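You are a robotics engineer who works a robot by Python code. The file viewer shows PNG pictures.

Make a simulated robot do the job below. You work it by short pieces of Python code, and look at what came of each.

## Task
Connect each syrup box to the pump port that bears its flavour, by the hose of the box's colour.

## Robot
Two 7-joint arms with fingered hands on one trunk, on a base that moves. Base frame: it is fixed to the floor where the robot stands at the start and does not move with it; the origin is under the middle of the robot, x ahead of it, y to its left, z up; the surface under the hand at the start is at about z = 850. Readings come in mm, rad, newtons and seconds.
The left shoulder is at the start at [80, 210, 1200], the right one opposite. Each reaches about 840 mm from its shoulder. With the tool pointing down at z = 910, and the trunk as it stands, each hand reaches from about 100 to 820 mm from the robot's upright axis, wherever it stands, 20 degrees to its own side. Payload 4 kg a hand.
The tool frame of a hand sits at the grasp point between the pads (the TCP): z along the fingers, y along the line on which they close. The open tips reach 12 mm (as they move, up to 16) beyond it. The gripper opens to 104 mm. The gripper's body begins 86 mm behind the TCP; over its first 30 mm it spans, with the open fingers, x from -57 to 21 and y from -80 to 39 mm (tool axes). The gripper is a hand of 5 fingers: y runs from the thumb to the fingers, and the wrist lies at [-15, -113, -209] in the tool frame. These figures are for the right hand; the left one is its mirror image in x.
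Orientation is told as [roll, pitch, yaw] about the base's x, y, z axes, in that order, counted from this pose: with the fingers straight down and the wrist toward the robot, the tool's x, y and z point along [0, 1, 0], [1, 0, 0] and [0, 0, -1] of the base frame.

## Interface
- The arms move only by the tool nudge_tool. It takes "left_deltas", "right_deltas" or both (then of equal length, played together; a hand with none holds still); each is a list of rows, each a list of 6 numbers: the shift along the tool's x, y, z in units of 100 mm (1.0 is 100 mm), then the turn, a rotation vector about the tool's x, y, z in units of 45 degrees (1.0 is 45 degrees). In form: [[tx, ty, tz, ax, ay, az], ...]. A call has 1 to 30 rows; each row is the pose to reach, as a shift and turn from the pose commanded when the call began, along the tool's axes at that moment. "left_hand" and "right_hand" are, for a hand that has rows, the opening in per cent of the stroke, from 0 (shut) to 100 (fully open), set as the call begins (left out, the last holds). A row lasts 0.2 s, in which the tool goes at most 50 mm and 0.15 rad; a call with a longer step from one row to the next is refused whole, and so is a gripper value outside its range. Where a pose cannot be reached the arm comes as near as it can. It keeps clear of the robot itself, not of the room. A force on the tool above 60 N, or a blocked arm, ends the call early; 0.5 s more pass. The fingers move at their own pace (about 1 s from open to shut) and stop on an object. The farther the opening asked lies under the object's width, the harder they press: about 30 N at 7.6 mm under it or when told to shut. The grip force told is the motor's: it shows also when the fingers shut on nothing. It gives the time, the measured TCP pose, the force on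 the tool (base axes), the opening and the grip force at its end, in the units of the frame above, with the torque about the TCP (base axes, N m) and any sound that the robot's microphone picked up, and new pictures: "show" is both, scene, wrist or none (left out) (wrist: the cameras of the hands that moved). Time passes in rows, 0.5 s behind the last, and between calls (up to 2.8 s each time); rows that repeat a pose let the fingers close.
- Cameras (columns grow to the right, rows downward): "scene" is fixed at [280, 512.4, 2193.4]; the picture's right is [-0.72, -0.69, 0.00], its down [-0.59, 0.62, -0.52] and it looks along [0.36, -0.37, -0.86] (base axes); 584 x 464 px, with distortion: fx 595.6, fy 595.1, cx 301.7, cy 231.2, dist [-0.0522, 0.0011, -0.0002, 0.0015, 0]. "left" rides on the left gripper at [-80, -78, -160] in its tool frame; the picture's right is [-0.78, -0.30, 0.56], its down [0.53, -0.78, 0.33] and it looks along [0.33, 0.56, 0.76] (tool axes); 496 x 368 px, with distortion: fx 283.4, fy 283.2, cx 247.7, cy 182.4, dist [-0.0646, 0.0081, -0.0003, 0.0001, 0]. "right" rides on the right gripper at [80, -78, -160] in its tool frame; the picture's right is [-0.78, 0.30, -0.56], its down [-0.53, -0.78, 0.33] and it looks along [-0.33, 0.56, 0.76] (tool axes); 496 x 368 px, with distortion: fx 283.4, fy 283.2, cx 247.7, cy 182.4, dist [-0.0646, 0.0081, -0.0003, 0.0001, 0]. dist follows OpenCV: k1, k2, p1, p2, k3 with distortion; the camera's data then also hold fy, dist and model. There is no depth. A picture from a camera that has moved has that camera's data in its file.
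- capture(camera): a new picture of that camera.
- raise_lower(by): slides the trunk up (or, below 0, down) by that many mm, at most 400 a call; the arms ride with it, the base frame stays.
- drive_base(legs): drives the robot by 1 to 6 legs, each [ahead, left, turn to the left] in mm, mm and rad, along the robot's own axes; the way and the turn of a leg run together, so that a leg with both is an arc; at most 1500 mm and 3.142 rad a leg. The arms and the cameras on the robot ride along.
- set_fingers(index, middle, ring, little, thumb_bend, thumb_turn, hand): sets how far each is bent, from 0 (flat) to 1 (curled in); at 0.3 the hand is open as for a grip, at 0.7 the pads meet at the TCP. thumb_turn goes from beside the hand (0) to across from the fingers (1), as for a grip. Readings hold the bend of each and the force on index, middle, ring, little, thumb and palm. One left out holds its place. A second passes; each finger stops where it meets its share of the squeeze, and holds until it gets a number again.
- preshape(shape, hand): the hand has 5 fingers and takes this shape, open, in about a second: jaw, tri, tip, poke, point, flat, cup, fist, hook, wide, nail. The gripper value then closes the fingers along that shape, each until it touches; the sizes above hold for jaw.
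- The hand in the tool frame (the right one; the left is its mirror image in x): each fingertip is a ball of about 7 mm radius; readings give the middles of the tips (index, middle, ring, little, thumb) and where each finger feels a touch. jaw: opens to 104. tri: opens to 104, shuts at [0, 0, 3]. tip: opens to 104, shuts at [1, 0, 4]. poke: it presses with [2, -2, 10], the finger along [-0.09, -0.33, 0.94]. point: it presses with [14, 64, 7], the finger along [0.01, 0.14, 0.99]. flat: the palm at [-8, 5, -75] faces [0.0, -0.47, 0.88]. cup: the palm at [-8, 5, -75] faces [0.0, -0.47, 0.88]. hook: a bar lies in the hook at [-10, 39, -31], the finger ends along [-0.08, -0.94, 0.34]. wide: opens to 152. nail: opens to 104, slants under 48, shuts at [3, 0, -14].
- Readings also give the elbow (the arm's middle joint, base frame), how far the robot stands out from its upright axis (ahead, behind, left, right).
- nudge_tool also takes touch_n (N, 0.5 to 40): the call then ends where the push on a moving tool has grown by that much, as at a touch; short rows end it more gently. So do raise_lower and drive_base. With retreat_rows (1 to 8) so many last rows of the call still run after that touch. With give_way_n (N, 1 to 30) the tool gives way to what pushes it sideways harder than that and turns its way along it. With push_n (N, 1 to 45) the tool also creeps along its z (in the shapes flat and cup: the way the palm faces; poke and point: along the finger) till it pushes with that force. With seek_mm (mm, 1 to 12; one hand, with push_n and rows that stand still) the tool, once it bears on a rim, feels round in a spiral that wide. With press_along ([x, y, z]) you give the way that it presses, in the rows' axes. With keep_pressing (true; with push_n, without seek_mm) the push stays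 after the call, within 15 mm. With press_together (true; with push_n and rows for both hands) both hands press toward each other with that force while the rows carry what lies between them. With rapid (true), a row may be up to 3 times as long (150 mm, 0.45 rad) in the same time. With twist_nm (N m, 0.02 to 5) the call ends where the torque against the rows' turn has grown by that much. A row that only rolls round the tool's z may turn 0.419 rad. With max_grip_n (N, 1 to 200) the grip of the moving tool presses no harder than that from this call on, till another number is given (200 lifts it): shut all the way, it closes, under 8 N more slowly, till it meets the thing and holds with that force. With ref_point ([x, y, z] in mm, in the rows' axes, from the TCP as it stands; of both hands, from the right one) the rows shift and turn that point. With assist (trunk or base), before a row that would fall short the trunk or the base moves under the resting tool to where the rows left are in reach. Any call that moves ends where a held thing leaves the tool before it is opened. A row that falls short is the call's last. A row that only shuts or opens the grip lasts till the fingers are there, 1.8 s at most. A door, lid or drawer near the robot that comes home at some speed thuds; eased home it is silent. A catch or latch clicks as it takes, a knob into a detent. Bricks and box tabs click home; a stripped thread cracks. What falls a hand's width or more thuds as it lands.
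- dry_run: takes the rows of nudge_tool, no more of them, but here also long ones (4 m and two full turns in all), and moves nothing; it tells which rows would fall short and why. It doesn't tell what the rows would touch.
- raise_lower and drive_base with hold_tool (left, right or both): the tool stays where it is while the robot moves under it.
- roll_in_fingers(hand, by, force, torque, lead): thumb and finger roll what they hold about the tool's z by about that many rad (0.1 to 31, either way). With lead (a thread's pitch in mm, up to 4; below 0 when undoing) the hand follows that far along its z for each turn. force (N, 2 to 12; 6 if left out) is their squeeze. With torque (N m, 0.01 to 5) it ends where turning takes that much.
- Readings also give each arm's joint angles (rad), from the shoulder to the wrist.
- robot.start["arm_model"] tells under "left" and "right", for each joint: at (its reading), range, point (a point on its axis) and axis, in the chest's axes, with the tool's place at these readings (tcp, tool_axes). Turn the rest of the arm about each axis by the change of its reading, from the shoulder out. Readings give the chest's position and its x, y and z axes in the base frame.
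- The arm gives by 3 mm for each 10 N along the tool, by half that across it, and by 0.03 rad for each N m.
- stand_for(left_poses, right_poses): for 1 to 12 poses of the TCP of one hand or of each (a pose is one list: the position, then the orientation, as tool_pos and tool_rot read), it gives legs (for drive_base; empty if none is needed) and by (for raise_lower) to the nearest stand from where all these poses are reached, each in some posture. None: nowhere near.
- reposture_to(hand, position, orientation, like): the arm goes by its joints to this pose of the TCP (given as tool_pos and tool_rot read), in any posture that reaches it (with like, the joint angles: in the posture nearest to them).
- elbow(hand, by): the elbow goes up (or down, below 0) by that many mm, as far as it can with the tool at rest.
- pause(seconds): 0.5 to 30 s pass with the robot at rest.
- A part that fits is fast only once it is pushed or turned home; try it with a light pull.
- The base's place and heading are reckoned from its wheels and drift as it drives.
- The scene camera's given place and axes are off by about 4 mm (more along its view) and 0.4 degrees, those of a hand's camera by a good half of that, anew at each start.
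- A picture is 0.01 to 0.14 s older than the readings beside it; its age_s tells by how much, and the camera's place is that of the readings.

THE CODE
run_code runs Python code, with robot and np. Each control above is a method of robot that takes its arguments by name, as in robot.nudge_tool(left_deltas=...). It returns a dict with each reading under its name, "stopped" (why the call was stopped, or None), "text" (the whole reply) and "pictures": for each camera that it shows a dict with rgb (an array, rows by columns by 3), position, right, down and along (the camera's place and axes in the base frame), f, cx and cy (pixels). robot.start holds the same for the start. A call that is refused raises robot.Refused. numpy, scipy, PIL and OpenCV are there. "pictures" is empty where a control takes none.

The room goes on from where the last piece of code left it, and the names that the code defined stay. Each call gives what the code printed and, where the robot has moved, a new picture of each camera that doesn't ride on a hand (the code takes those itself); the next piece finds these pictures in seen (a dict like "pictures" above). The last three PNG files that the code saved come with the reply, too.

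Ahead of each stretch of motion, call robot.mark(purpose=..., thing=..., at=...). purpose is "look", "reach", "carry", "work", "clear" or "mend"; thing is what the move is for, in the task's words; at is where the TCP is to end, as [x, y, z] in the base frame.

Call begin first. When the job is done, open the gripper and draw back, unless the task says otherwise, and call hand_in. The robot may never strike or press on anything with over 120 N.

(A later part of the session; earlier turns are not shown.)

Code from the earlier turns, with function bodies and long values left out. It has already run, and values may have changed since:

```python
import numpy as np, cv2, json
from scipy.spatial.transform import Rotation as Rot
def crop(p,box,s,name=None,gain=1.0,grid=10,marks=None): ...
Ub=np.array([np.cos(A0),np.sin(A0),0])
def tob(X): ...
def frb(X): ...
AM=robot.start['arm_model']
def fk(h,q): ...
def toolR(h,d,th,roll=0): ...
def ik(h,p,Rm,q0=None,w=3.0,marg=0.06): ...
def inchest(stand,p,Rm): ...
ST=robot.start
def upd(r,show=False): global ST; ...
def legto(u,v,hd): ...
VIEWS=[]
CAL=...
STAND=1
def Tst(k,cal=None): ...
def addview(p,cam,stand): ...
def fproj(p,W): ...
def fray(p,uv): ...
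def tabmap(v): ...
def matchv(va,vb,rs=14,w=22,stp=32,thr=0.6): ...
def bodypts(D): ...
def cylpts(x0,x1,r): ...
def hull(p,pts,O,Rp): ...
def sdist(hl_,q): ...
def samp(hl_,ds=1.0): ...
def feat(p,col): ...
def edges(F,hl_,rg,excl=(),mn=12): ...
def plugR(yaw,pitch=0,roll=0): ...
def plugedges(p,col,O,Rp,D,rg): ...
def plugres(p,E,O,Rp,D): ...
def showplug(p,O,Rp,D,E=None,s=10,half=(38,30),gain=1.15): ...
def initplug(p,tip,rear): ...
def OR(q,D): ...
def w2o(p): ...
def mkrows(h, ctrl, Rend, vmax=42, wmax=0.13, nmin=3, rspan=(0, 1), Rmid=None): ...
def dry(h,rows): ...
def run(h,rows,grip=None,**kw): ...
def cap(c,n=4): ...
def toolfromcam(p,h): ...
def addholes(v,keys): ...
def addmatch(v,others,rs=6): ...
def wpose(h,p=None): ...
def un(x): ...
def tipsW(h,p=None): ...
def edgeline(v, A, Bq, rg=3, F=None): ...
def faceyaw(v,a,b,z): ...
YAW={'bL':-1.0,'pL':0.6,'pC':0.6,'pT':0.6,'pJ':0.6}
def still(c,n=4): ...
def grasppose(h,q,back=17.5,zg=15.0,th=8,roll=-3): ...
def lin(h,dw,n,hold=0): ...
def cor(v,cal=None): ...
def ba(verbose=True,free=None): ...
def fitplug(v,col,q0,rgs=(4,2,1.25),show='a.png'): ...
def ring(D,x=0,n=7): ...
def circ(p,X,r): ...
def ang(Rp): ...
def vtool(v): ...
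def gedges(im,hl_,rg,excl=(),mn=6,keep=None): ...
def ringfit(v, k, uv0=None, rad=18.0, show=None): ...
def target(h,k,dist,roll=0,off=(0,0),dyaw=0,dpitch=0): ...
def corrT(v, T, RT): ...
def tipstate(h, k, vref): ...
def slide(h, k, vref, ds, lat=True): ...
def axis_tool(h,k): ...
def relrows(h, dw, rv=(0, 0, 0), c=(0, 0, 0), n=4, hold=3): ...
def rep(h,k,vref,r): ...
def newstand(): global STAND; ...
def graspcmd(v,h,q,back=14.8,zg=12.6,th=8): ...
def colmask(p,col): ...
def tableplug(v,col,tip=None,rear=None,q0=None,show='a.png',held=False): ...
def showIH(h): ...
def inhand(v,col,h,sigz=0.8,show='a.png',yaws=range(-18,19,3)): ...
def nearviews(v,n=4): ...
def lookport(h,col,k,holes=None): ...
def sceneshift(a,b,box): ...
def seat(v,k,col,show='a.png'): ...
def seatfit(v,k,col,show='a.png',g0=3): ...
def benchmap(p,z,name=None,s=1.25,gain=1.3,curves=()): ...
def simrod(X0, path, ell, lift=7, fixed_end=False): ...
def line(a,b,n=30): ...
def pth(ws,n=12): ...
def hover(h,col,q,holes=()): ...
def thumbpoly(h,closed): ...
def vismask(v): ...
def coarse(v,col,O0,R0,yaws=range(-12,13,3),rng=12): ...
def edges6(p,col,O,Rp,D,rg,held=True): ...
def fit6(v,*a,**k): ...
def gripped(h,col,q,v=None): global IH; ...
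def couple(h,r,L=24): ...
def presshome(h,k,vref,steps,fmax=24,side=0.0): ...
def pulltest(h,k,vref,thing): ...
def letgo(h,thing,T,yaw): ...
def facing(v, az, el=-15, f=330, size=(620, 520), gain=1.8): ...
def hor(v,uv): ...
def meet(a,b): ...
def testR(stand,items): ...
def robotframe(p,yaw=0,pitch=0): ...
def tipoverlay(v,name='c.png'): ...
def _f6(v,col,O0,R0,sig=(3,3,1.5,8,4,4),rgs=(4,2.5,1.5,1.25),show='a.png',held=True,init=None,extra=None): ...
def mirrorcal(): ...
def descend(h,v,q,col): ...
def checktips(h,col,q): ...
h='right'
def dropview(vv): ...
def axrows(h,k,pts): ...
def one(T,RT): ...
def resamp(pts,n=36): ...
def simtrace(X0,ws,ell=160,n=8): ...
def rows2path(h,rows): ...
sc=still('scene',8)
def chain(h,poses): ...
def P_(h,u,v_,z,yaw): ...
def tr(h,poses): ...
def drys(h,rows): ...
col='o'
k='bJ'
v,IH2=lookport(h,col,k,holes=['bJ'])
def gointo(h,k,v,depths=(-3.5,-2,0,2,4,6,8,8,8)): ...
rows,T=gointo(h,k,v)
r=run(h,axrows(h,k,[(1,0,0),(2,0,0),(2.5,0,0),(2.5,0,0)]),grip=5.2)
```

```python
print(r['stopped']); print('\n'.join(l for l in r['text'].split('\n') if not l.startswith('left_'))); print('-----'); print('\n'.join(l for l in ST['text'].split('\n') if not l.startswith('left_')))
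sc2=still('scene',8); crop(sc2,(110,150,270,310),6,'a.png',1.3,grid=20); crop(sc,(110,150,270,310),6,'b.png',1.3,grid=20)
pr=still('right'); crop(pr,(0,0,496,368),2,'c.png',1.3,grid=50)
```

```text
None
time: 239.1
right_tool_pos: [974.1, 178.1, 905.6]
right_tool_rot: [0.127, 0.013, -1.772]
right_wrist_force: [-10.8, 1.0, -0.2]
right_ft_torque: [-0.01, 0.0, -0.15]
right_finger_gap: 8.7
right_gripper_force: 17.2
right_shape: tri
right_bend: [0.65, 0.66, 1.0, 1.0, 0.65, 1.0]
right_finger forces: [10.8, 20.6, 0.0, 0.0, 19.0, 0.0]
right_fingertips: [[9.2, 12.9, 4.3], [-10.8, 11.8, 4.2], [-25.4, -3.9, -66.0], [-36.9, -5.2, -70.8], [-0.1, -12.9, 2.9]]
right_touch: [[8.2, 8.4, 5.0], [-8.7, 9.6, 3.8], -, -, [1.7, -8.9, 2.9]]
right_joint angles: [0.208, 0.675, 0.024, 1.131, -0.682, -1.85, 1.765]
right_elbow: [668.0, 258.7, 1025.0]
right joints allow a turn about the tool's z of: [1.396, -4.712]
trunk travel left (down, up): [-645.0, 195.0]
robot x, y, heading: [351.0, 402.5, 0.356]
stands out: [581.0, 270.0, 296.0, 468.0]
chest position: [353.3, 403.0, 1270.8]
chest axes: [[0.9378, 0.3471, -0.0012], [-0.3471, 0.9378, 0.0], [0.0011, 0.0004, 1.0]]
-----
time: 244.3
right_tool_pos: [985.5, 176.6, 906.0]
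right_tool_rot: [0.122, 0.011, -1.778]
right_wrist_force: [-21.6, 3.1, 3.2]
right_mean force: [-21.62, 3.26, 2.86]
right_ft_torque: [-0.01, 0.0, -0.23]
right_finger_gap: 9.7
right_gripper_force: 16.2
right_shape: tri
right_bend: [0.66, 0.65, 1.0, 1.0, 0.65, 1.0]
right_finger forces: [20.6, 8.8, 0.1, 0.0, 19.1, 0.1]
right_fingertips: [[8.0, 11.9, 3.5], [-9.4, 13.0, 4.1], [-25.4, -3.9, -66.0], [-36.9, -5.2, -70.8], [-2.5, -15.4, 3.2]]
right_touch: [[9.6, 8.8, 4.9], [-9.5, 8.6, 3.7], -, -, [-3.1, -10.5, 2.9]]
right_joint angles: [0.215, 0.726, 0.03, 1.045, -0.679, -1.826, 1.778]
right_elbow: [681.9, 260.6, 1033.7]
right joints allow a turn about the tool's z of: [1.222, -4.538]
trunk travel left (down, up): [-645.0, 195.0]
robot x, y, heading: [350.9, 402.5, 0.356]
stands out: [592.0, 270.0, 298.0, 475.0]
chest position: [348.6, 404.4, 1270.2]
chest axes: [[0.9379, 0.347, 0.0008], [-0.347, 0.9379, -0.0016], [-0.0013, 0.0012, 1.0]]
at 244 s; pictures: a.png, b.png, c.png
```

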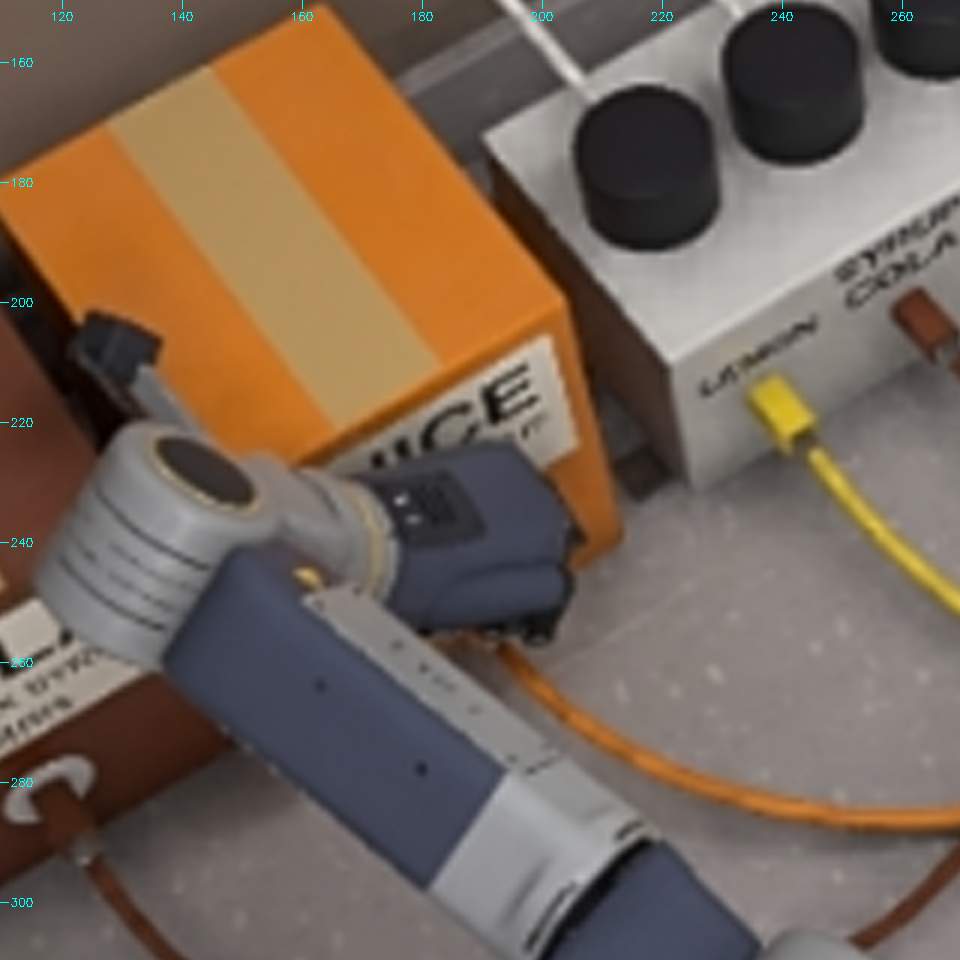

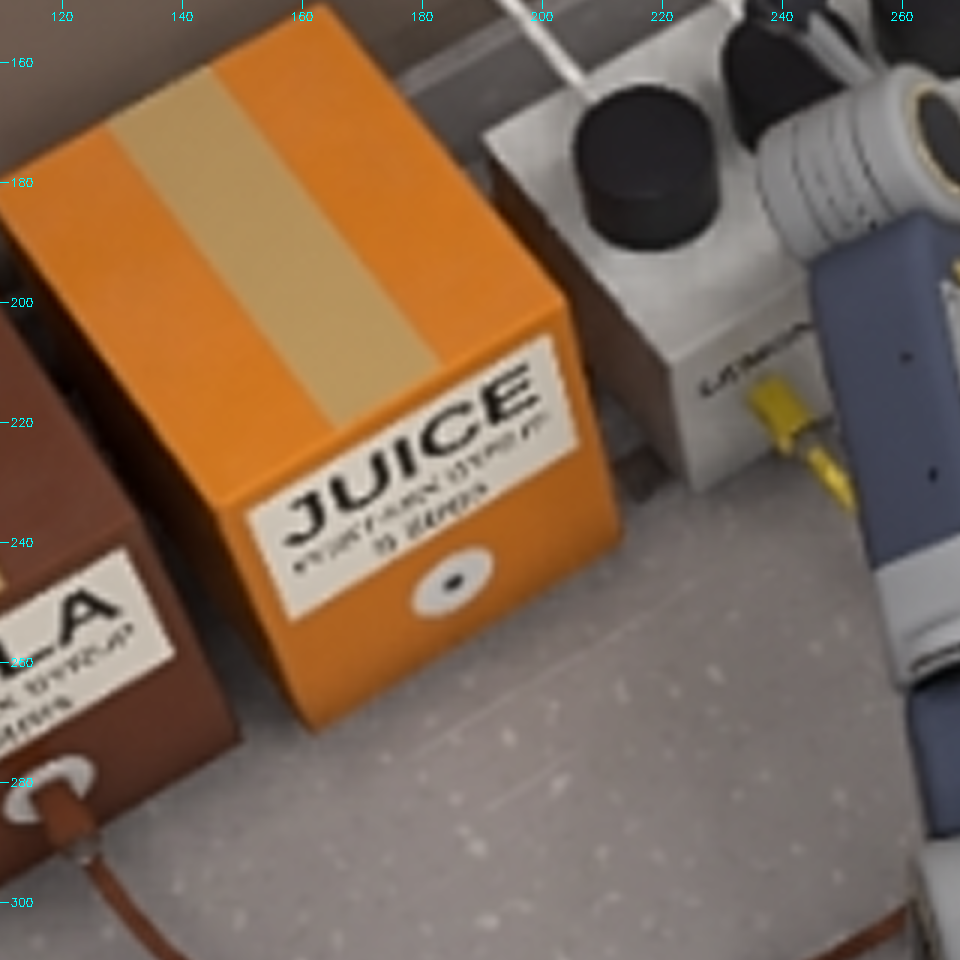

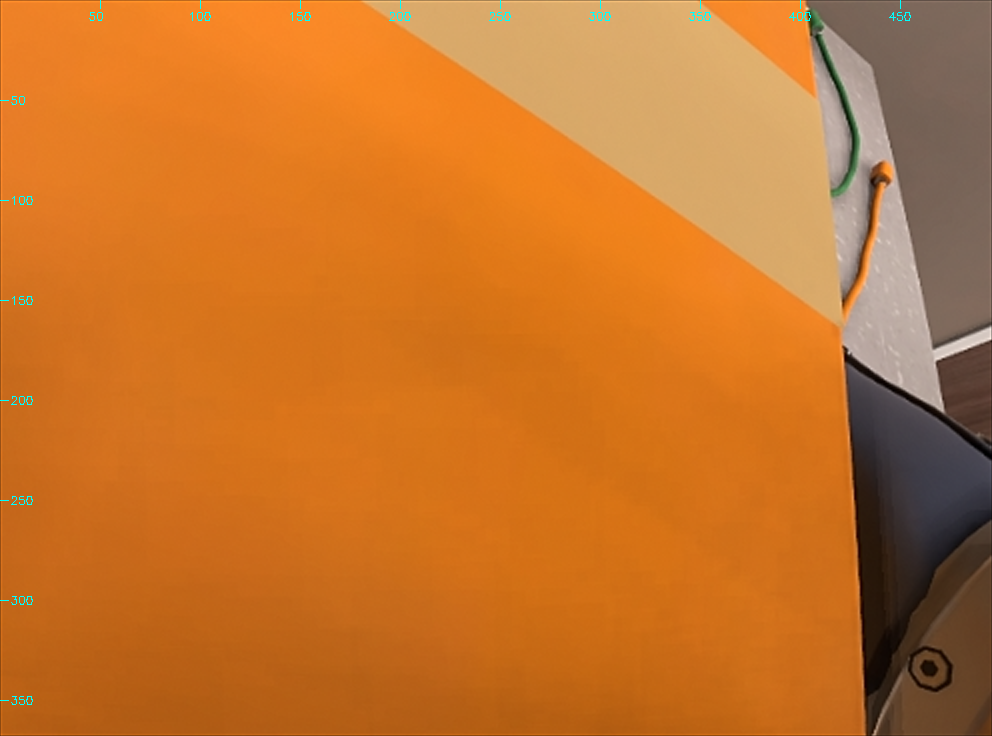

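```python
print(sceneshift(sc,sc2,(150,150,210,205)))
robot.mark(purpose='work',thing='light pull on the orange plug in the juice box',at=(np.array(ST[h+'_tool_pos'])-4*Ub).round().tolist())
r=run(h,axrows(h,k,[(-3,0,0),(-7,0,0),(-11,0,0),(-14,0,0),(-15.5,0,0),(-15.5,0,0),(-15.5,0,0)])); rep(h,k,v,r)
```

```text
(array([0.01, 0.  ], dtype=float32), 1.0)
right t 245.9 pos [982.3 176.5 905.5] bench [942.02 329.64 905.5 ] rot [0.139, 0.015, -1.764] F [5.94 1.46 0.6 ] gap 9.6 grip 16.1
   q [0.209, 0.682, 0.026, 1.124, -0.682, -1.831, 1.765] elbow [ 621.53  359.73 1025.7 ] ff [9.3, 7.9, 0.0, 0.0, 17.3, 0.0]
   tips [[10.3, 11.8, 4.5], [-7.8, 12.8, 4.2], [-25.4, -3.9, -66.0], [-36.9, -5.2, -70.8], [-0.4, -14.7, 3.1]]
   MSG ["right joints allow a turn about the tool's z of: [1.396, -4.712]"]
   touch [[10.2, 6.6, 5.4], [-8.4, 7.4, 4.6], [0.2, -10.5, 4.2]] Fmean [4.83 0.19 1.15] M [ 0.02  0.   -0.04] tip [15.06  0.19  0.76]
at 246 s; pictures: scene
```

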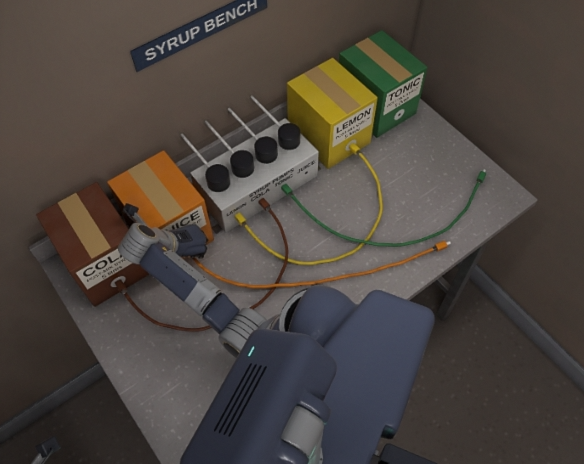

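```python
r=letgo(h,'orange plug in the juice box',frb([850,335,950]),20)
```

```text
right t 246.8 pos [980.5 176.1 905.4] bench [940.31 328.96 905.4 ] rot [0.136, 0.014, -1.767] F [0.41 0.57 0.9 ] gap 25.9 grip 0.0
   q [0.209, 0.684, 0.028, 1.119, -0.682, -1.834, 1.765] elbow [ 621.13  360.98 1026.7 ] ff [0.0, 0.1, 0.1, 0.0, 0.0, 0.1]
   tips [[9.8, 19.9, 4.1], [-8.1, 21.2, 4.5], [-25.1, -4.5, -64.4], [-37.2, -7.2, -70.4], [-0.1, -21.6, 3.1]]
   MSG ["right joints allow a turn about the tool's z of: [1.396, -4.712]"]
right t 248.7 pos [889.6 187.4 949.4] bench [848.76 325.74 949.4 ] rot [0.141, 0.003, -1.397] F [ 1.03 -0.75  0.3 ] gap 34.9 grip 0.1
   q [0.225, 0.354, -0.054, 1.766, -0.667, -1.902, 1.332] elbow [538.43 330.32 981.9 ] ff [0.0, 0.1, 0.0, 0.1, 0.0, 0.0]
   tips [[8.5, 25.1, 4.3], [-7.7, 24.5, 5.0], [-24.5, -6.4, -54.5], [-35.9, -8.3, -61.7], [0.7, -26.7, 3.3]]
   MSG ["right joints allow a turn about the tool's z of: [2.443, -5.061]"]
at 249 s; pictures: scene
```

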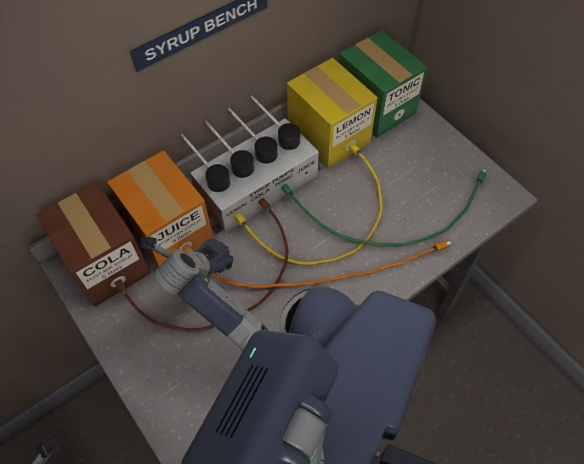

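```python
v=addview(still(h),h,STAND); addmatch(v,nearviews(v),rs=6); ba(False); print(CAL['dv'][v['i']]); seatfit(v,k,col)
crop(v['p'],(0,0,496,368),2,'c.png',1.3,grid=50)
sc=still('scene',8); benchmap(cor(dict(VIEWS[0],p=sc)),858,'b.png')
```

```text
[-0.11 -0.03  0.3  -0.96  0.4  -0.28]
bJ gap -0.0 angles [ 0.35 -0.41  0.12] off [-0.05  0.07] inliers 100 105
at 249 s; pictures: a.png, c.png, b.png
```

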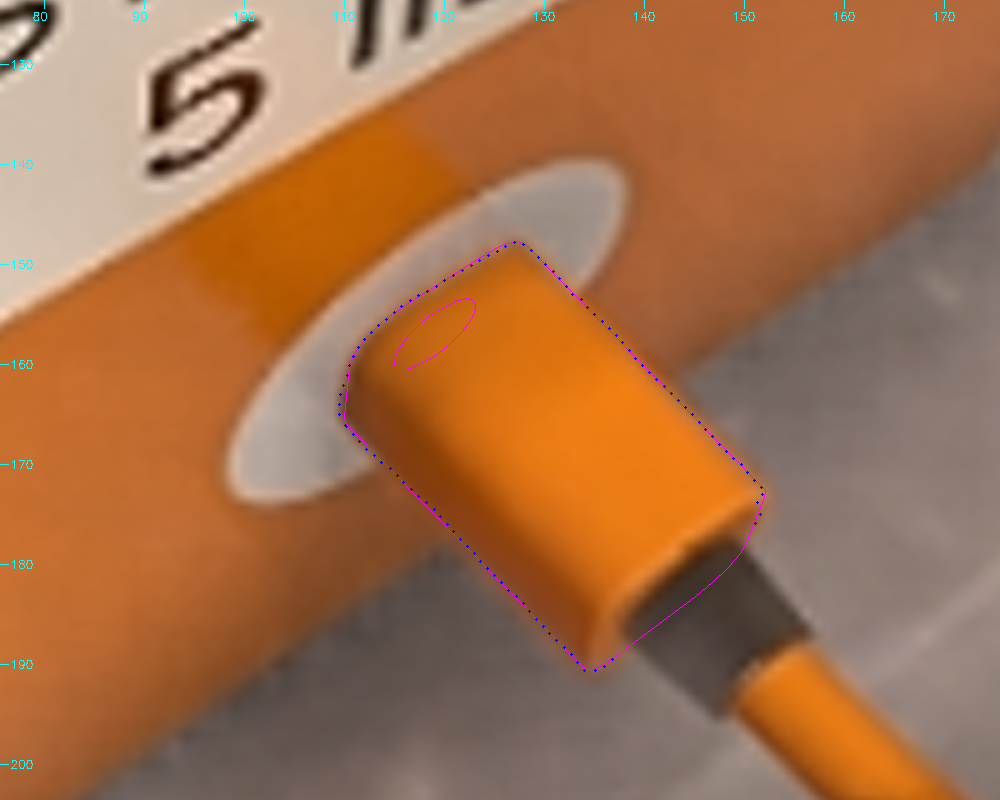

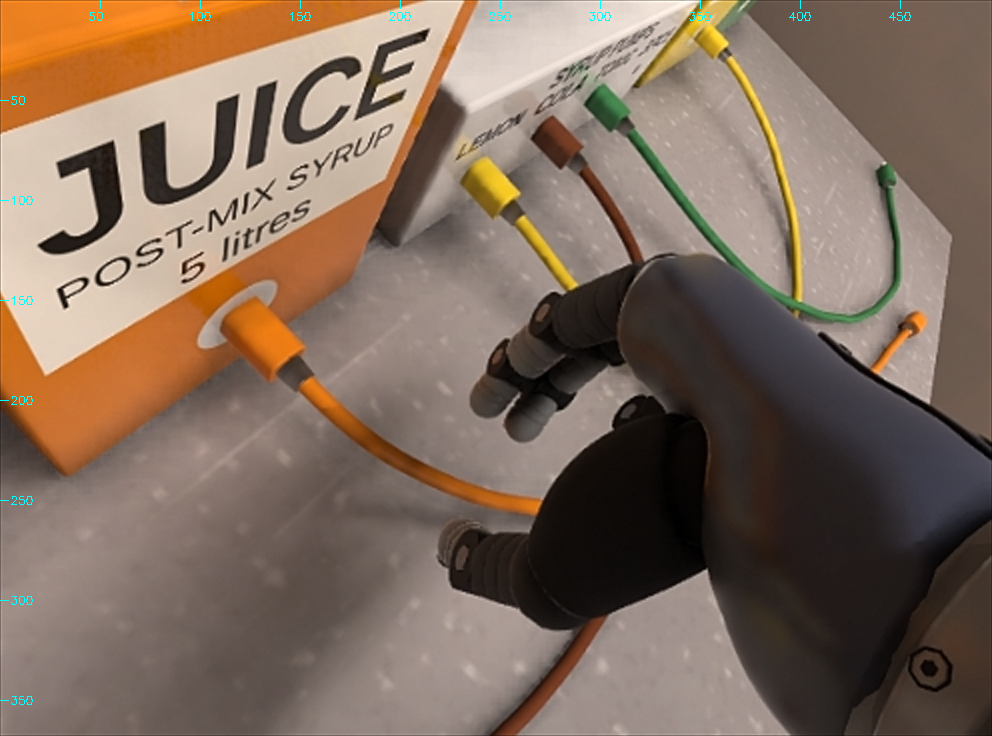

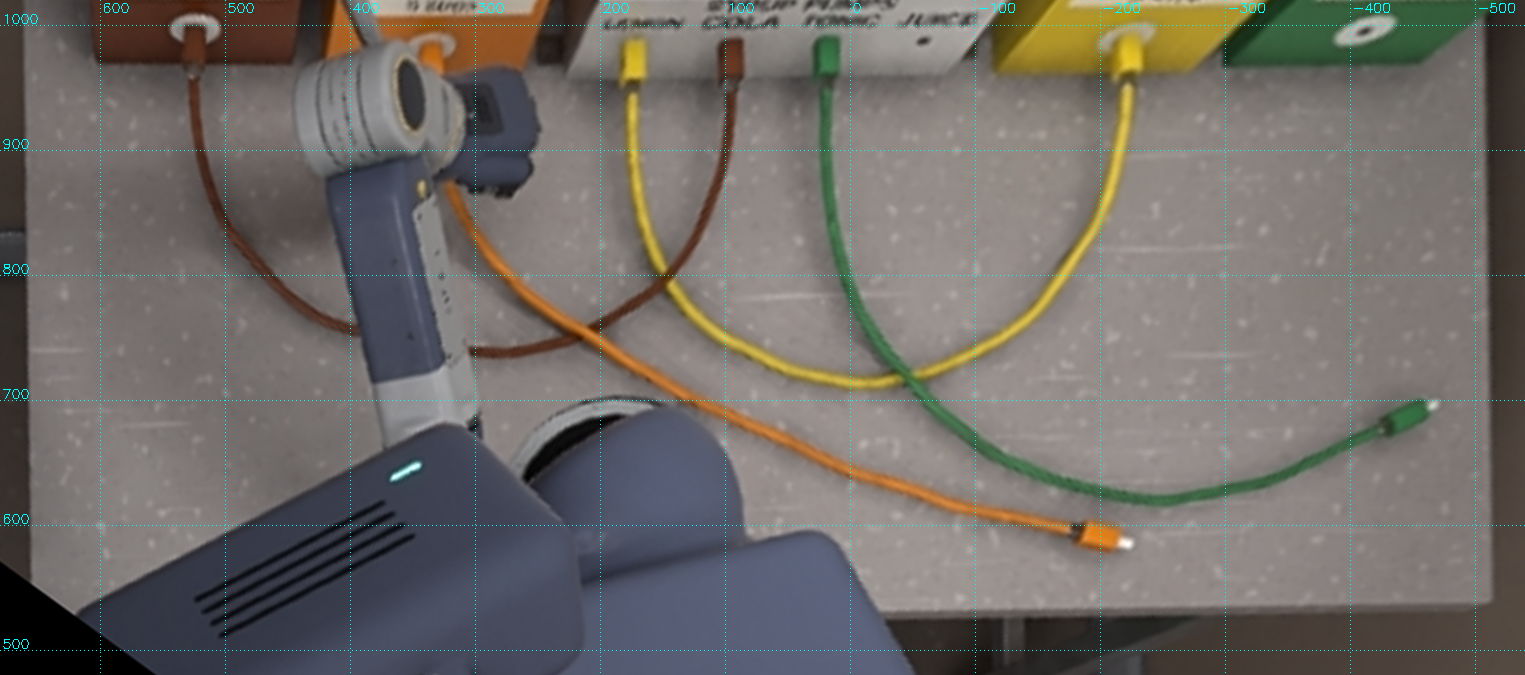

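```python
print(ST['left_joint angles'],ST['left_tool_pos'],ST['left_tool_rot'],ST['left_elbow'],AM['left']['range'])
itemsL=[('g',(687,-447,864),-66),('gh',(687,-447,900),-66),('bT',(880,-380,905),0),('bTi',(958,-380,905),0),('o',(589,-200,864),-105),('oh',(589,-200,900),-105),('pJ',(878,-39,905),0),('pJi',(955,-39,905),0)]
def testL(stand,items,show=True):
    u0,v0,hd,zc=stand; Rs=Rot.from_euler('z',hd,degrees=True).as_matrix(); out=[]
    if show: print(stand,'L shoulder',(Rs@[80,210,0]+[u0,v0,0]).round(),'R shoulder',(Rs@[80,-210,0]+[u0,v0,0]).round())
    for nm,p,yaw in items:
        q=np.array(Q0L,float)
        d=(np.cos(np.radians(yaw)),np.sin(np.radians(yaw)),0); pp,RR=inchest(stand,p,toolR('left',d,8,0)); q,e,pts=ik('left',pp,RR,q,marg=0.01); out.append((e,q))
        if show: print(' ',nm,'err %.1f'%e,q,'elbow',(Rs@pts[3]+[u0,v0,zc]).round())
    return out
Q0L=np.array([-0.1,0.4,0,1.5,0.6,-1.6,-1.3])
for st in [(340,-240,-20,1270),(330,-260,-25,1270),(330,-280,-15,1270),(310,-290,-25,1270),(350,-250,-10,1270)]: testL(st,itemsL)
```

```text
[-0.438, 0.745, 0.538, 2.03, -0.279, -1.868, -0.325] [754.9, 765.4, 1108.2] [0.002, -0.137, 0.355] [542.6, 602.7, 1038.1] [[-1.8675, 1.8675], [-1.15192, 2.16421], [-2.56563, 2.56563], [0.03491, 2.56563], [-2.86234, 2.86234], [-2.00713, 2.00713], [-3.00197, 3.00197]]
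(340, -240, -20, 1270) L shoulder [487. -70.   0.] R shoulder [ 343. -465.    0.]
  g err 0.3 [ 1.37 -0.77 -1.8   1.36 -1.35 -1.29  1.41] elbow [ 360. -234. 1052.]
  gh err 0.3 [ 1.37 -0.82 -1.83  1.43 -1.37 -1.35  1.33] elbow [ 355. -243. 1062.]
  bT err 81.3 [-0.16  1.51 -2.15  1.03  1.57 -1.62 -2.99] elbow [ 755. -199. 1264.]
  bTi err 125.0 [-0.14  1.54 -2.28  0.99  1.57 -1.48 -2.99] elbow [ 757. -195. 1276.]
  o err 0.4 [ 0.51 -1.14 -0.32  2.29  0.07 -0.6  -0.38] elbow [ 206. -107. 1162.]
  oh err 0.5 [ 0.35 -1.14 -0.37  2.42 -0.15 -0.68 -0.08] elbow [ 204.  -62. 1162.]
  pJ err 53.0 [ 0.56  1.77 -2.56  1.74  1.32 -1.23 -2.99] elbow [ 766.    2. 1347.]
  pJi err 92.9 [ 0.54  1.72 -2.56  1.59  1.26 -1.2  -2.99] elbow [ 770.   -2. 1333.]
(330, -260, -25, 1270) L shoulder [ 491. -103.    0.] R shoulder [ 314. -484.    0.]
  g err 0.3 [ 1.34 -0.71 -1.72  1.5  -1.28 -1.31  1.36] elbow [ 354. -241. 1040.]
  gh err 0.2 [ 1.35 -0.76 -1.76  1.57 -1.32 -1.36  1.28] elbow [ 349. -251. 1050.]
  bT err 70.4 [ 0.    1.53 -2.17  1.12  1.57 -1.61 -2.99] elbow [ 768. -213. 1270.]
  bTi err 114.6 [ 0.01  1.56 -2.31  1.06  1.57 -1.47 -2.99] elbow [ 768. -213. 1283.]
  o err 0.7 [ 0.44 -1.14 -0.14  2.32  0.23 -0.59 -0.35] elbow [ 207.  -99. 1163.]
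  oh err 1.4 [ 0.08 -1.14 -0.15  2.44 -0.15 -0.66  0.24] elbow [ 226.   -2. 1163.]
  pJ err 55.7 [ 0.74  1.77 -2.56  1.79  1.23 -1.23 -2.99] elbow [ 762.   -3. 1346.]
  pJi err 94.6 [ 0.72  1.72 -2.56  1.63  1.18 -1.2  -2.99] elbow [ 768.  -10. 1333.]
(330, -280, -15, 1270) L shoulder [462. -98.   0.] R shoulder [ 353. -504.    0.]
  g err 0.3 [ 1.29 -0.74 -1.74  1.45 -1.29 -1.25  1.31] elbow [ 339. -257. 1045.]
  gh err 0.2 [ 1.29 -0.79 -1.78  1.52 -1.32 -1.31  1.23] elbow [ 335. -267. 1055.]
  bT err 88.6 [-0.18  1.54 -2.22  1.08  1.57 -1.56 -2.99] elbow [ 737. -210. 1274.]
  bTi err 132.4 [-0.17  1.57 -2.35  1.02  1.57 -1.41 -2.99] elbow [ 736. -211. 1285.]
  o err 0.2 [ 0.64 -1.05 -0.22  2.31  0.35 -0.8  -0.71] elbow [ 205. -192. 1139.]
  oh err 0.2 [ 0.62 -1.09 -0.25  2.43  0.26 -0.87 -0.63] elbow [ 199. -187. 1148.]
  pJ err 70.0 [ 0.54  1.75 -2.56  1.72  1.23 -1.22 -2.99] elbow [ 736.   -5. 1341.]
  pJi err 109.1 [ 0.52  1.7  -2.56  1.56  1.17 -1.18 -2.99] elbow [ 741.  -11. 1328.]
(310, -290, -25, 1270) L shoulder [ 471. -133.    0.] R shoulder [ 294. -514.    0.]
  g err 0.3 [ 1.32 -0.66 -1.66  1.59 -1.21 -1.28  1.27] elbow [ 338. -260. 1032.]
  gh err 0.2 [ 1.34 -0.72 -1.7   1.67 -1.25 -1.34  1.19] elbow [ 333. -273. 1042.]
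  bT err 75.5 [ 0.06  1.56 -2.24  1.18  1.57 -1.55 -2.99] elbow [ 754. -226. 1281.]
  bTi err 119.5 [ 0.06  1.59 -2.38  1.11  1.57 -1.4  -2.99] elbow [ 752. -230. 1292.]
  o err 0.1 [ 0.73 -1.05 -0.01  2.32  0.57 -0.84 -0.8 ] elbow [ 210. -211. 1138.]
  oh err 0.2 [ 0.74 -1.09 -0.02  2.45  0.53 -0.91 -0.74] elbow [ 206. -213. 1148.]
  pJ err 71.6 [ 0.82  1.75 -2.56  1.77  1.14 -1.22 -2.99] elbow [ 735.  -11. 1341.]
  pJi err 109.3 [ 0.79  1.71 -2.56  1.6   1.1  -1.18 -2.99] elbow [ 742.  -20. 1328.]
(350, -250, -10, 1270) L shoulder [465. -57.   0.] R shoulder [ 392. -471.    0.]
  g err 0.3 [ 1.3  -0.81 -1.84  1.29 -1.37 -1.26  1.4 ] elbow [ 353. -240. 1058.]
  gh err 0.3 [ 1.29 -0.85 -1.87  1.36 -1.38 -1.32  1.32] elbow [ 349. -248. 1068.]
  bT err 97.1 [-0.35  1.51 -2.18  0.99  1.57 -1.58 -2.99] elbow [ 730. -192. 1265.]
  bTi err 140.5 [-0.33  1.54 -2.31  0.94  1.57 -1.44 -2.99] elbow [ 732. -188. 1276.]
  o err 0.2 [ 0.65 -1.14 -0.4   2.27  0.16 -0.7  -0.7 ] elbow [ 209. -177. 1162.]
  oh err 0.2 [ 0.53 -1.14 -0.47  2.39 -0.03 -0.76 -0.46] elbow [ 196. -144. 1161.]
  pJ err 63.1 [ 0.34  1.76 -2.56  1.68  1.33 -1.22 -2.99] elbow [ 748.    3. 1344.]
  pJi err 103.2 [ 0.33  1.71 -2.56  1.53  1.26 -1.19 -2.99] elbow [ 751.    1. 1329.]
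at 249 s; pictures: none, as the robot has not moved
```

```python
import itertools
qR=np.array([0.208,0.675,0.024,1.131,-0.682,-1.85,1.765]); tR,RR_,_=fk('right',qR); Mi=np.diag([1,-1,1.])
best=sorted((np.linalg.norm(fk('left',qR*np.array(s))[0]-Mi@tR)+100*np.linalg.norm(fk('left',qR*np.array(s))[1]-Mi@RR_@np.diag([-1,1,1.])),s) for s in itertools.product((1,-1),repeat=7))[:2]; print(best)
SG=np.array(best[0][1])
seed=dict(g=np.array([-0.15,0.1,0.2,1.8,-0.4,-1.4,0.9])*SG,b=qR*SG,o=np.array([0.0,-0.8,-0.2,2.2,-0.5,-0.9,0.8])*SG,p=np.array([0.6,0.6,0.2,1.2,-0.7,-1.5,1.2])*SG)
def testL(stand,items,show=True):
    u0,v0,hd,zc=stand; Rs=Rot.from_euler('z',hd,degrees=True).as_matrix(); out=[]
    if show: print(stand,'L shoulder',(Rs@[80,210,0]+[u0,v0,0]).round(),'R shoulder',(Rs@[80,-210,0]+[u0,v0,0]).round())
    for nm,p,yaw in items:
        d=(np.cos(np.radians(yaw)),np.sin(np.radians(yaw)),0); pp,RR=inchest(stand,p,toolR('left',d,8,0)); q,e,pts=ik('left',pp,RR,seed[nm[0]],marg=0.01); out.append((e,q))
        if show: print(' ',nm,'err %.1f'%e,q*SG,'elbow',(Rs@pts[3]+[u0,v0,zc]).round())
    return out
for st in [(340,-240,-20,1270),(330,-290,-25,1270),(330,-300,-15,1270),(310,-320,-25,1270),(320,-340,-10,1270)]: testL(st,itemsL)
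```

```text
[(np.float64(0.7463892412293803), (1, 1, 1, 1, 1, 1, 1)), (np.float64(14.9271005549198), (1, 1, -1, 1, 1, 1, 1))]
(340, -240, -20, 1270) L shoulder [487. -70.   0.] R shoulder [ 343. -465.    0.]
  g err 0.1 [-0.91  0.42 -0.15  1.36 -0.61 -1.78  1.73] elbow [ 519. -167.  988.]
  gh err 0.1 [-0.92  0.46 -0.14  1.43 -0.63 -1.86  1.66] elbow [ 522. -177.  993.]
  bT err 0.1 [-0.54  1.05  0.06  0.47 -0.58 -1.93  2.4 ] elbow [ 640. -265. 1105.]
  bTi err 20.6 [-0.43  1.29  0.08  0.04 -0.62 -1.68  2.42] elbow [ 684. -269. 1168.]
  o err 0.0 [-0.22 -0.95 -0.24  2.3  -0.48 -0.75  0.69] elbow [ 272.   74. 1111.]
  oh err 0.0 [-0.23 -0.97 -0.29  2.42 -0.49 -0.85  0.66] elbow [ 271.   76. 1116.]
  pJ err 0.0 [ 0.12  0.36 -0.01  1.58 -0.7  -1.89  1.61] elbow [569. -88. 983.]
  pJi err 0.0 [ 0.11  0.59  0.07  1.25 -0.71 -1.78  1.62] elbow [ 631. -105. 1011.]
(330, -290, -25, 1270) L shoulder [ 491. -133.    0.] R shoulder [ 314. -514.    0.]
  g err 0.1 [-0.74  0.22 -0.18  1.61 -0.63 -1.8   1.67] elbow [ 510. -173.  973.]
  gh err 0.1 [-0.76  0.27 -0.17  1.69 -0.65 -1.89  1.59] elbow [ 514. -186.  976.]
  bT err 0.1 [-0.47  0.83  0.22  0.87 -0.78 -2.    2.18] elbow [ 614. -298. 1054.]
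  bTi err 0.2 [-0.28  1.09  0.05  0.39 -0.62 -1.81  2.27] elbow [ 682. -301. 1115.]
  o err 3.6 [-0.06 -1.14  0.02  2.32 -0.01 -0.53  0.29] elbow [ 241.    1. 1163.]
  oh err 8.4 [ 0.75 -1.14  0.02  2.45  0.6  -0.91 -0.82] elbow [ 221. -219. 1163.]
  pJ err 0.0 [ 0.32  0.32  0.08  1.63 -0.7  -1.79  1.45] elbow [ 563. -143.  979.]
  pJi err 0.0 [ 0.31  0.56  0.12  1.31 -0.72 -1.69  1.48] elbow [ 629. -152. 1005.]
(330, -300, -15, 1270) L shoulder [ 462. -118.    0.] R shoulder [ 353. -524.    0.]
  g err 0.1 [-0.84  0.29 -0.2   1.53 -0.61 -1.75  1.63] elbow [ 494. -176.  977.]
  gh err 0.1 [-0.85  0.34 -0.19  1.6  -0.62 -1.84  1.56] elbow [ 498. -187.  981.]
  bT err 0.1 [-0.53  0.96  0.01  0.64 -0.58 -1.95  2.28] elbow [ 623. -282. 1081.]
  bTi err 10.5 [-0.43  1.28  0.07  0.04 -0.63 -1.65  2.35] elbow [ 675. -298. 1166.]
  o err 0.1 [-0.47 -1.    0.07  2.32 -0.17 -0.68  0.59] elbow [ 261.   58. 1125.]
  oh err 0.1 [-0.46 -1.03  0.08  2.44 -0.13 -0.78  0.55] elbow [ 256.   58. 1132.]
  pJ err 0.0 [ 0.16  0.41  0.01  1.51 -0.68 -1.79  1.51] elbow [ 560. -127.  988.]
  pJi err 0.0 [ 0.14  0.65  0.07  1.15 -0.7  -1.68  1.55] elbow [ 624. -138. 1020.]
(310, -320, -25, 1270) L shoulder [ 471. -163.    0.] R shoulder [ 294. -544.    0.]
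  g err 0.1 [-0.65  0.14 -0.18  1.7  -0.64 -1.74  1.59] elbow [ 483. -181.  971.]
  gh err 0.1 [-0.67  0.19 -0.17  1.77 -0.65 -1.85  1.51] elbow [ 489. -194.  972.]
  bT err 0.0 [-0.34  0.8   0.1   0.92 -0.7  -2.    2.14] elbow [ 610. -305. 1047.]
  bTi err 0.1 [-0.21  1.07  0.04  0.43 -0.63 -1.78  2.2 ] elbow [ 671. -316. 1110.]
  o err 0.6 [-0.13 -1.14  0.22  2.31  0.27 -0.53  0.14] elbow [ 229.  -15. 1163.]
  oh err 0.7 [ 0.11 -1.14  0.25  2.43  0.5  -0.69 -0.2 ] elbow [ 201.  -76. 1162.]
  pJ err 0.0 [ 0.37  0.38  0.12  1.56 -0.69 -1.71  1.39] elbow [ 561. -170.  984.]
  pJi err 0.0 [ 0.37  0.62  0.14  1.21 -0.72 -1.62  1.44] elbow [ 627. -175. 1015.]
(320, -340, -10, 1270) L shoulder [ 435. -147.    0.] R shoulder [ 362. -561.    0.]
  g err 0.1 [-0.79  0.24 -0.23  1.6  -0.6  -1.7   1.54] elbow [ 465. -186.  974.]
  gh err 0.1 [-0.81  0.28 -0.22  1.67 -0.61 -1.79  1.48] elbow [ 472. -197.  977.]
  bT err 0.1 [-0.53  0.95 -0.01  0.65 -0.58 -1.91  2.22] elbow [ 610. -297. 1081.]
  bTi err 12.7 [-0.45  1.28  0.05  0.04 -0.64 -1.61  2.3 ] elbow [ 660. -312. 1166.]
  o err 0.1 [-0.68 -1.01  0.29  2.29  0.08 -0.67  0.51] elbow [ 254.   49. 1126.]
  oh err 0.2 [-0.65 -1.03  0.34  2.41  0.16 -0.77  0.45] elbow [ 246.   45. 1131.]
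  pJ err 0.0 [ 0.15  0.49  0.02  1.4  -0.66 -1.72  1.47] elbow [ 556. -150.  996.]
  pJi err 0.0 [ 0.13  0.74  0.07  1.01 -0.69 -1.6   1.53] elbow [ 620. -157. 1036.]
at 249 s; pictures: none, as the robot has not moved
```

```python
for st in [(290,-220,-8,1270),(270,-240,-10,1270),(290,-260,0,1270),(280,-200,-12,1300)]: testL(st,itemsL[4:])
for st in [(345,-285,-25,1270),(335,-285,-30,1270),(350,-275,-30,1290),(340,-300,-22,1260)]: testL(st,itemsL[:4]); print('   leg dist',np.hypot(600-st[0],-455-st[1]).round())
tp,Rt=wpose('right')
for yaw_,end in ((0,[40,-265,560]),(30,[60,-250,540]),(-20,[40,-290,560])):
    Te,Re=robotframe(end,yaw_,0); print(tob(Te),end=' ')
    rows=mkrows('right',[frb([720,170,1040]),frb([450,30,1080]),frb([330,60,950]),frb([380,160,720]),Te],Re,vmax=44,rspan=(0,0.9)); drys('right',rows)
```

```text
(290, -220, -8, 1270) L shoulder [398. -23.   0.] R shoulder [ 340. -439.    0.]
  o err 0.0 [-0.22 -0.5  -0.31  2.16 -0.27 -1.03  0.42] elbow [ 247.   40. 1016.]
  oh err 0.1 [-0.2  -0.46 -0.35  2.27 -0.27 -1.18  0.41] elbow [ 256.   34. 1010.]
  pJ err 0.0 [-0.15  0.67  0.    1.13 -0.68 -1.81  1.74] elbow [ 558.  -71. 1022.]
  pJi err 0.1 [-0.13  0.95  0.08  0.65 -0.72 -1.62  1.81] elbow [ 619.  -87. 1080.]
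(270, -240, -10, 1270) L shoulder [385. -47.   0.] R shoulder [ 312. -461.    0.]
  o err 0.1 [-0.23 -0.5  -0.16  2.18 -0.13 -1.02  0.33] elbow [ 234.   20. 1017.]
  oh err 0.1 [-0.19 -0.47 -0.2   2.28 -0.14 -1.17  0.31] elbow [ 242.   11. 1011.]
  pJ err 0.0 [-0.07  0.69  0.03  1.1  -0.69 -1.76  1.7 ] elbow [ 552.  -90. 1026.]
  pJi err 0.1 [-0.05  0.99  0.09  0.59 -0.73 -1.57  1.79] elbow [ 615. -101. 1089.]
(290, -260, 0, 1270) L shoulder [370. -50.   0.] R shoulder [ 370. -470.    0.]
  o err 0.1 [-0.27 -0.46 -0.19  2.15 -0.08 -1.04  0.22] elbow [ 223.   -5. 1010.]
  oh err 0.1 [-0.23 -0.42 -0.24  2.26 -0.09 -1.19  0.21] elbow [ 232.  -13. 1004.]
  pJ err 0.0 [-0.21  0.74 -0.    1.02 -0.67 -1.74  1.71] elbow [ 550.  -89. 1035.]
  pJi err 0.2 [-0.2   1.06  0.08  0.44 -0.73 -1.52  1.83] elbow [ 614. -103. 1108.]
(280, -200, -12, 1300) L shoulder [402. -11.   0.] R shoulder [ 315. -422.    0.]
  o err 0.0 [-0.19 -0.49 -0.32  2.06 -0.32 -0.95  0.51] elbow [ 255.   57. 1045.]
  oh err 0.0 [-0.17 -0.47 -0.35  2.17 -0.32 -1.08  0.49] elbow [ 260.   53. 1041.]
  pJ err 0.0 [-0.12  0.64  0.03  1.07 -0.68 -1.76  1.81] elbow [ 553.  -64. 1048.]
  pJi err 0.1 [-0.09  0.94  0.09  0.57 -0.73 -1.56  1.89] elbow [ 619.  -80. 1108.]
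(345, -285, -25, 1270) L shoulder [ 506. -128.    0.] R shoulder [ 329. -509.    0.]
  g err 0.1 [-0.78  0.23 -0.2   1.61 -0.63 -1.83  1.71] elbow [ 524. -171.  974.]
  gh err 0.1 [-0.79  0.27 -0.18  1.68 -0.65 -1.92  1.63] elbow [ 528. -184.  976.]
  bT err 0.1 [-0.56  0.82  0.34  0.92 -0.86 -2.    2.16] elbow [ 611. -303. 1052.]
  bTi err 0.1 [-0.3   1.04  0.04  0.48 -0.62 -1.85  2.26] elbow [ 687. -296. 1103.]
   leg dist 306.0
(335, -285, -30, 1270) L shoulder [ 509. -143.    0.] R shoulder [ 299. -507.    0.]
  g err 0.1 [-0.7   0.18 -0.18  1.66 -0.65 -1.83  1.7 ] elbow [ 522. -172.  972.]
  gh err 0.1 [-0.72  0.22 -0.16  1.73 -0.67 -1.92  1.62] elbow [ 526. -185.  973.]
  bT err 0.1 [-0.49  0.78  0.39  0.99 -0.91 -2.    2.11] elbow [ 605. -313. 1044.]
  bTi err 0.1 [-0.2   0.98  0.04  0.6  -0.63 -1.89  2.22] elbow [ 684. -300. 1087.]
   leg dist 315.0
(350, -275, -30, 1290) L shoulder [ 524. -133.    0.] R shoulder [ 314. -497.    0.]
  g err 0.1 [-0.74  0.18 -0.2   1.58 -0.64 -1.8   1.78] elbow [ 536. -164.  992.]
  gh err 0.1 [-0.76  0.22 -0.18  1.67 -0.65 -1.9   1.71] elbow [ 539. -175.  993.]
  bT err 0.1 [-0.49  0.74  0.33  0.97 -0.83 -2.    2.2 ] elbow [ 616. -296. 1057.]
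  bTi err 0.1 [-0.24  0.95  0.05  0.58 -0.62 -1.87  2.27] elbow [ 690. -293. 1101.]
   leg dist 308.0
(340, -300, -22, 1260) L shoulder [ 493. -135.    0.] R shoulder [ 336. -525.    0.]
  g err 0.1 [-0.78  0.22 -0.21  1.64 -0.63 -1.83  1.65] elbow [ 513. -176.  964.]
  gh err 0.1 [-0.8   0.27 -0.19  1.71 -0.65 -1.93  1.58] elbow [ 518. -190.  966.]
  bT err 0.1 [-0.57  0.84  0.33  0.91 -0.87 -2.    2.13] elbow [ 607. -309. 1046.]
  bTi err 0.1 [-0.33  1.08  0.04  0.45 -0.62 -1.84  2.24] elbow [ 683. -301. 1102.]
   leg dist 303.0
[449.48 245.66 560.  ] 24 right hand would fall short: row 7, 8, 9, 10, 11, 12, 13, 14, 15, 16, 17, 18, 19, 20, 21, 22, 23, 24 (row 7: the arm would meet the robot's body; short by 39.0 mm and 0.07 rad; another posture of the arm reaches the last pose; with assist t
[459.14 268.72 540.  ] 27 right hand would fall short: row 7, 8, 9, 10, 11, 12, 13, 14, 15, 16, 17, 18, 19, 20, 21, 22, 23, 24, 25, 26, 27 (row 7: the arm would meet the robot's body; short by 37.0 mm and 0.087 rad; another posture of the arm reaches the last pose; 
[462.14 224.1  560.  ] 24 right hand would fall short: row 7, 8, 9, 10, 11, 12, 13, 14, 15, 16, 17, 18, 19, 20, 21, 22, 23, 24 (row 7: the arm would meet the robot's body; short by 30.0 mm and 0.052 rad; another posture of the arm reaches the last pose; with assist
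at 249 s; pictures: scene
```

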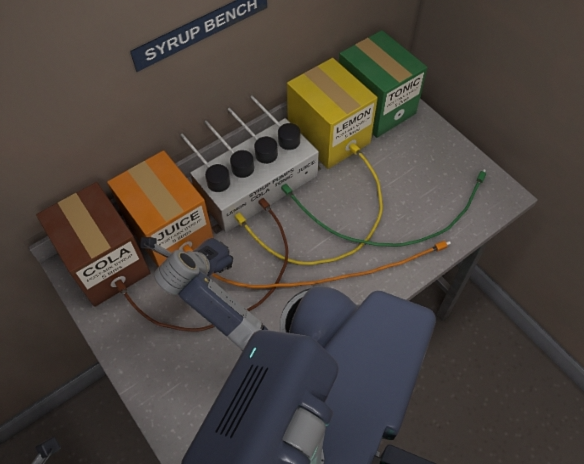

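```python
Te,Re=robotframe([228,-188,918],-18,0); print(tob(Te))
for c in ([frb([740,380,990]),frb([640,400,960])],[frb([720,400,975])]):
    rows=mkrows('right',c+[Te],Re,vmax=36,rspan=(0,0.85))
    if drys('right',rows):
        robot.mark(purpose='clear',thing='right hand to the hip, clear of the bench',at=w2o(Te).round().tolist()); r=run('right',rows); break
```

```text
[572.65 407.23 918.  ]
15 right hand would fall short: row 12, 13, 14, 15 (row 12: the arm would meet the robot's body; short by 24.0 mm and 0.14 rad; another posture of the arm reaches the last pose; with assist the robot looks for a place from which the rows are i
15 every row is in reach
right t 251.7 pos [669.2 295.8 933.4] bench [613.99 397.92 933.4 ] rot [-0.005, -0.001, 0.017] F [-0.49  0.53 -0.7 ] gap 34.9 grip 0.0
   q [0.012, -0.77, -0.168, 2.52, -0.394, -1.166, 0.454] elbow [ 262.41  198.5  1066.  ] ff [0.0, 0.1, 0.1, 0.1, 0.1, 0.0]
   tips [[8.5, 25.1, 4.3], [-7.7, 24.5, 5.0], [-24.5, -6.4, -54.5], [-35.9, -8.3, -61.7], [0.7, -26.7, 3.3]]
   MSG ["right hand out of reach, approached as far as the arm can: row 13 (row 13: the arm would meet the robot's body; short by 13.0 mm and 0.017 rad)", "right joints allow a turn about the tool's z of: [2.443, 0.0]"]
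at 252 s; pictures: scene
```

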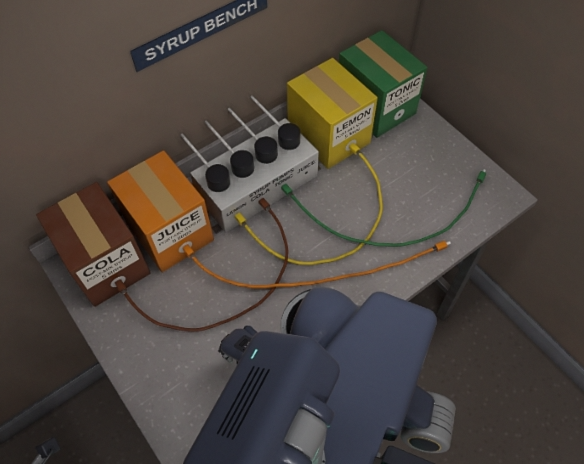

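```python
leg=legto(288,-222,-8); print(leg)
qo2=np.array([585.5,-213,-105.]); qg2=np.array([693,-460,-66.])
g0,_=grasppose('left',qo2,back=14.8,zg=12.6,roll=0)
robot.mark(purpose='reach',thing='orange hose right plug',at=w2o(g0).round().tolist())
r=upd(robot.drive_base(legs=[leg])); print(r['stopped'],ST['robot x, y, heading'],tob(np.r_[ST['robot x, y, heading'][:2],0]),ST['stands out']); newstand()
print([l for l in r['text'].split('\n') if not l.startswith(('left_','right_'))])
```

```text
[-123.07568289387743, -676.0526728963548, -0.6544513020910303]
None [250.8, -269.3, -0.285] [ 290.24 -226.24    0.  ] [562.0, 270.0, 295.0, 279.0]
['time: 256.0', 'trunk travel left (down, up): [-645.0, 195.0]', 'robot x, y, heading: [250.8, -269.3, -0.285]', 'stands out: [562.0, 270.0, 295.0, 279.0]', 'chest position: [254.6, -269.0, 1269.0]', 'chest axes: [[0.9591, -0.2832, -0.0011], [0.2832, 0.9591, 0.0007], [0.0009, -0.001, 1.0]]']
at 256 s; pictures: scene
```

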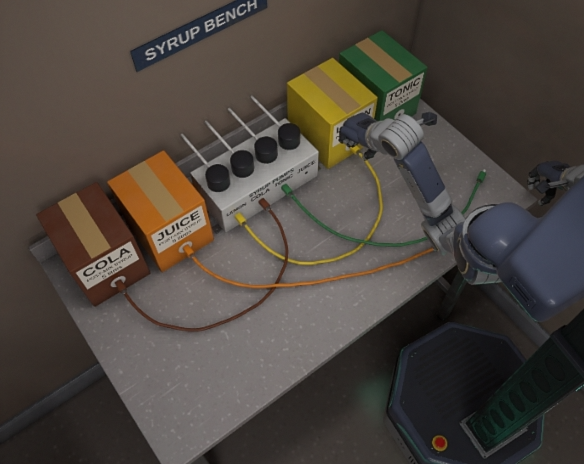

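```python
h='left'; v=addview(still(h),h,STAND)
crop(v['p'],(0,0,496,368),3,'b.png',1.3,grid=50,marks=[fproj(cor(v),CAL['H'][kk]) for kk in ('pJ','bT')])
print([fproj(cor(v),CAL['H'][kk]) for kk in ('pJ','bT')], tob(wpose(h)[0]))
```

```text
[array([279.11, 220.45]), array([476.53,  64.26])] [ 823.79  -83.51 1108.38]
at 256 s; pictures: b.png
```

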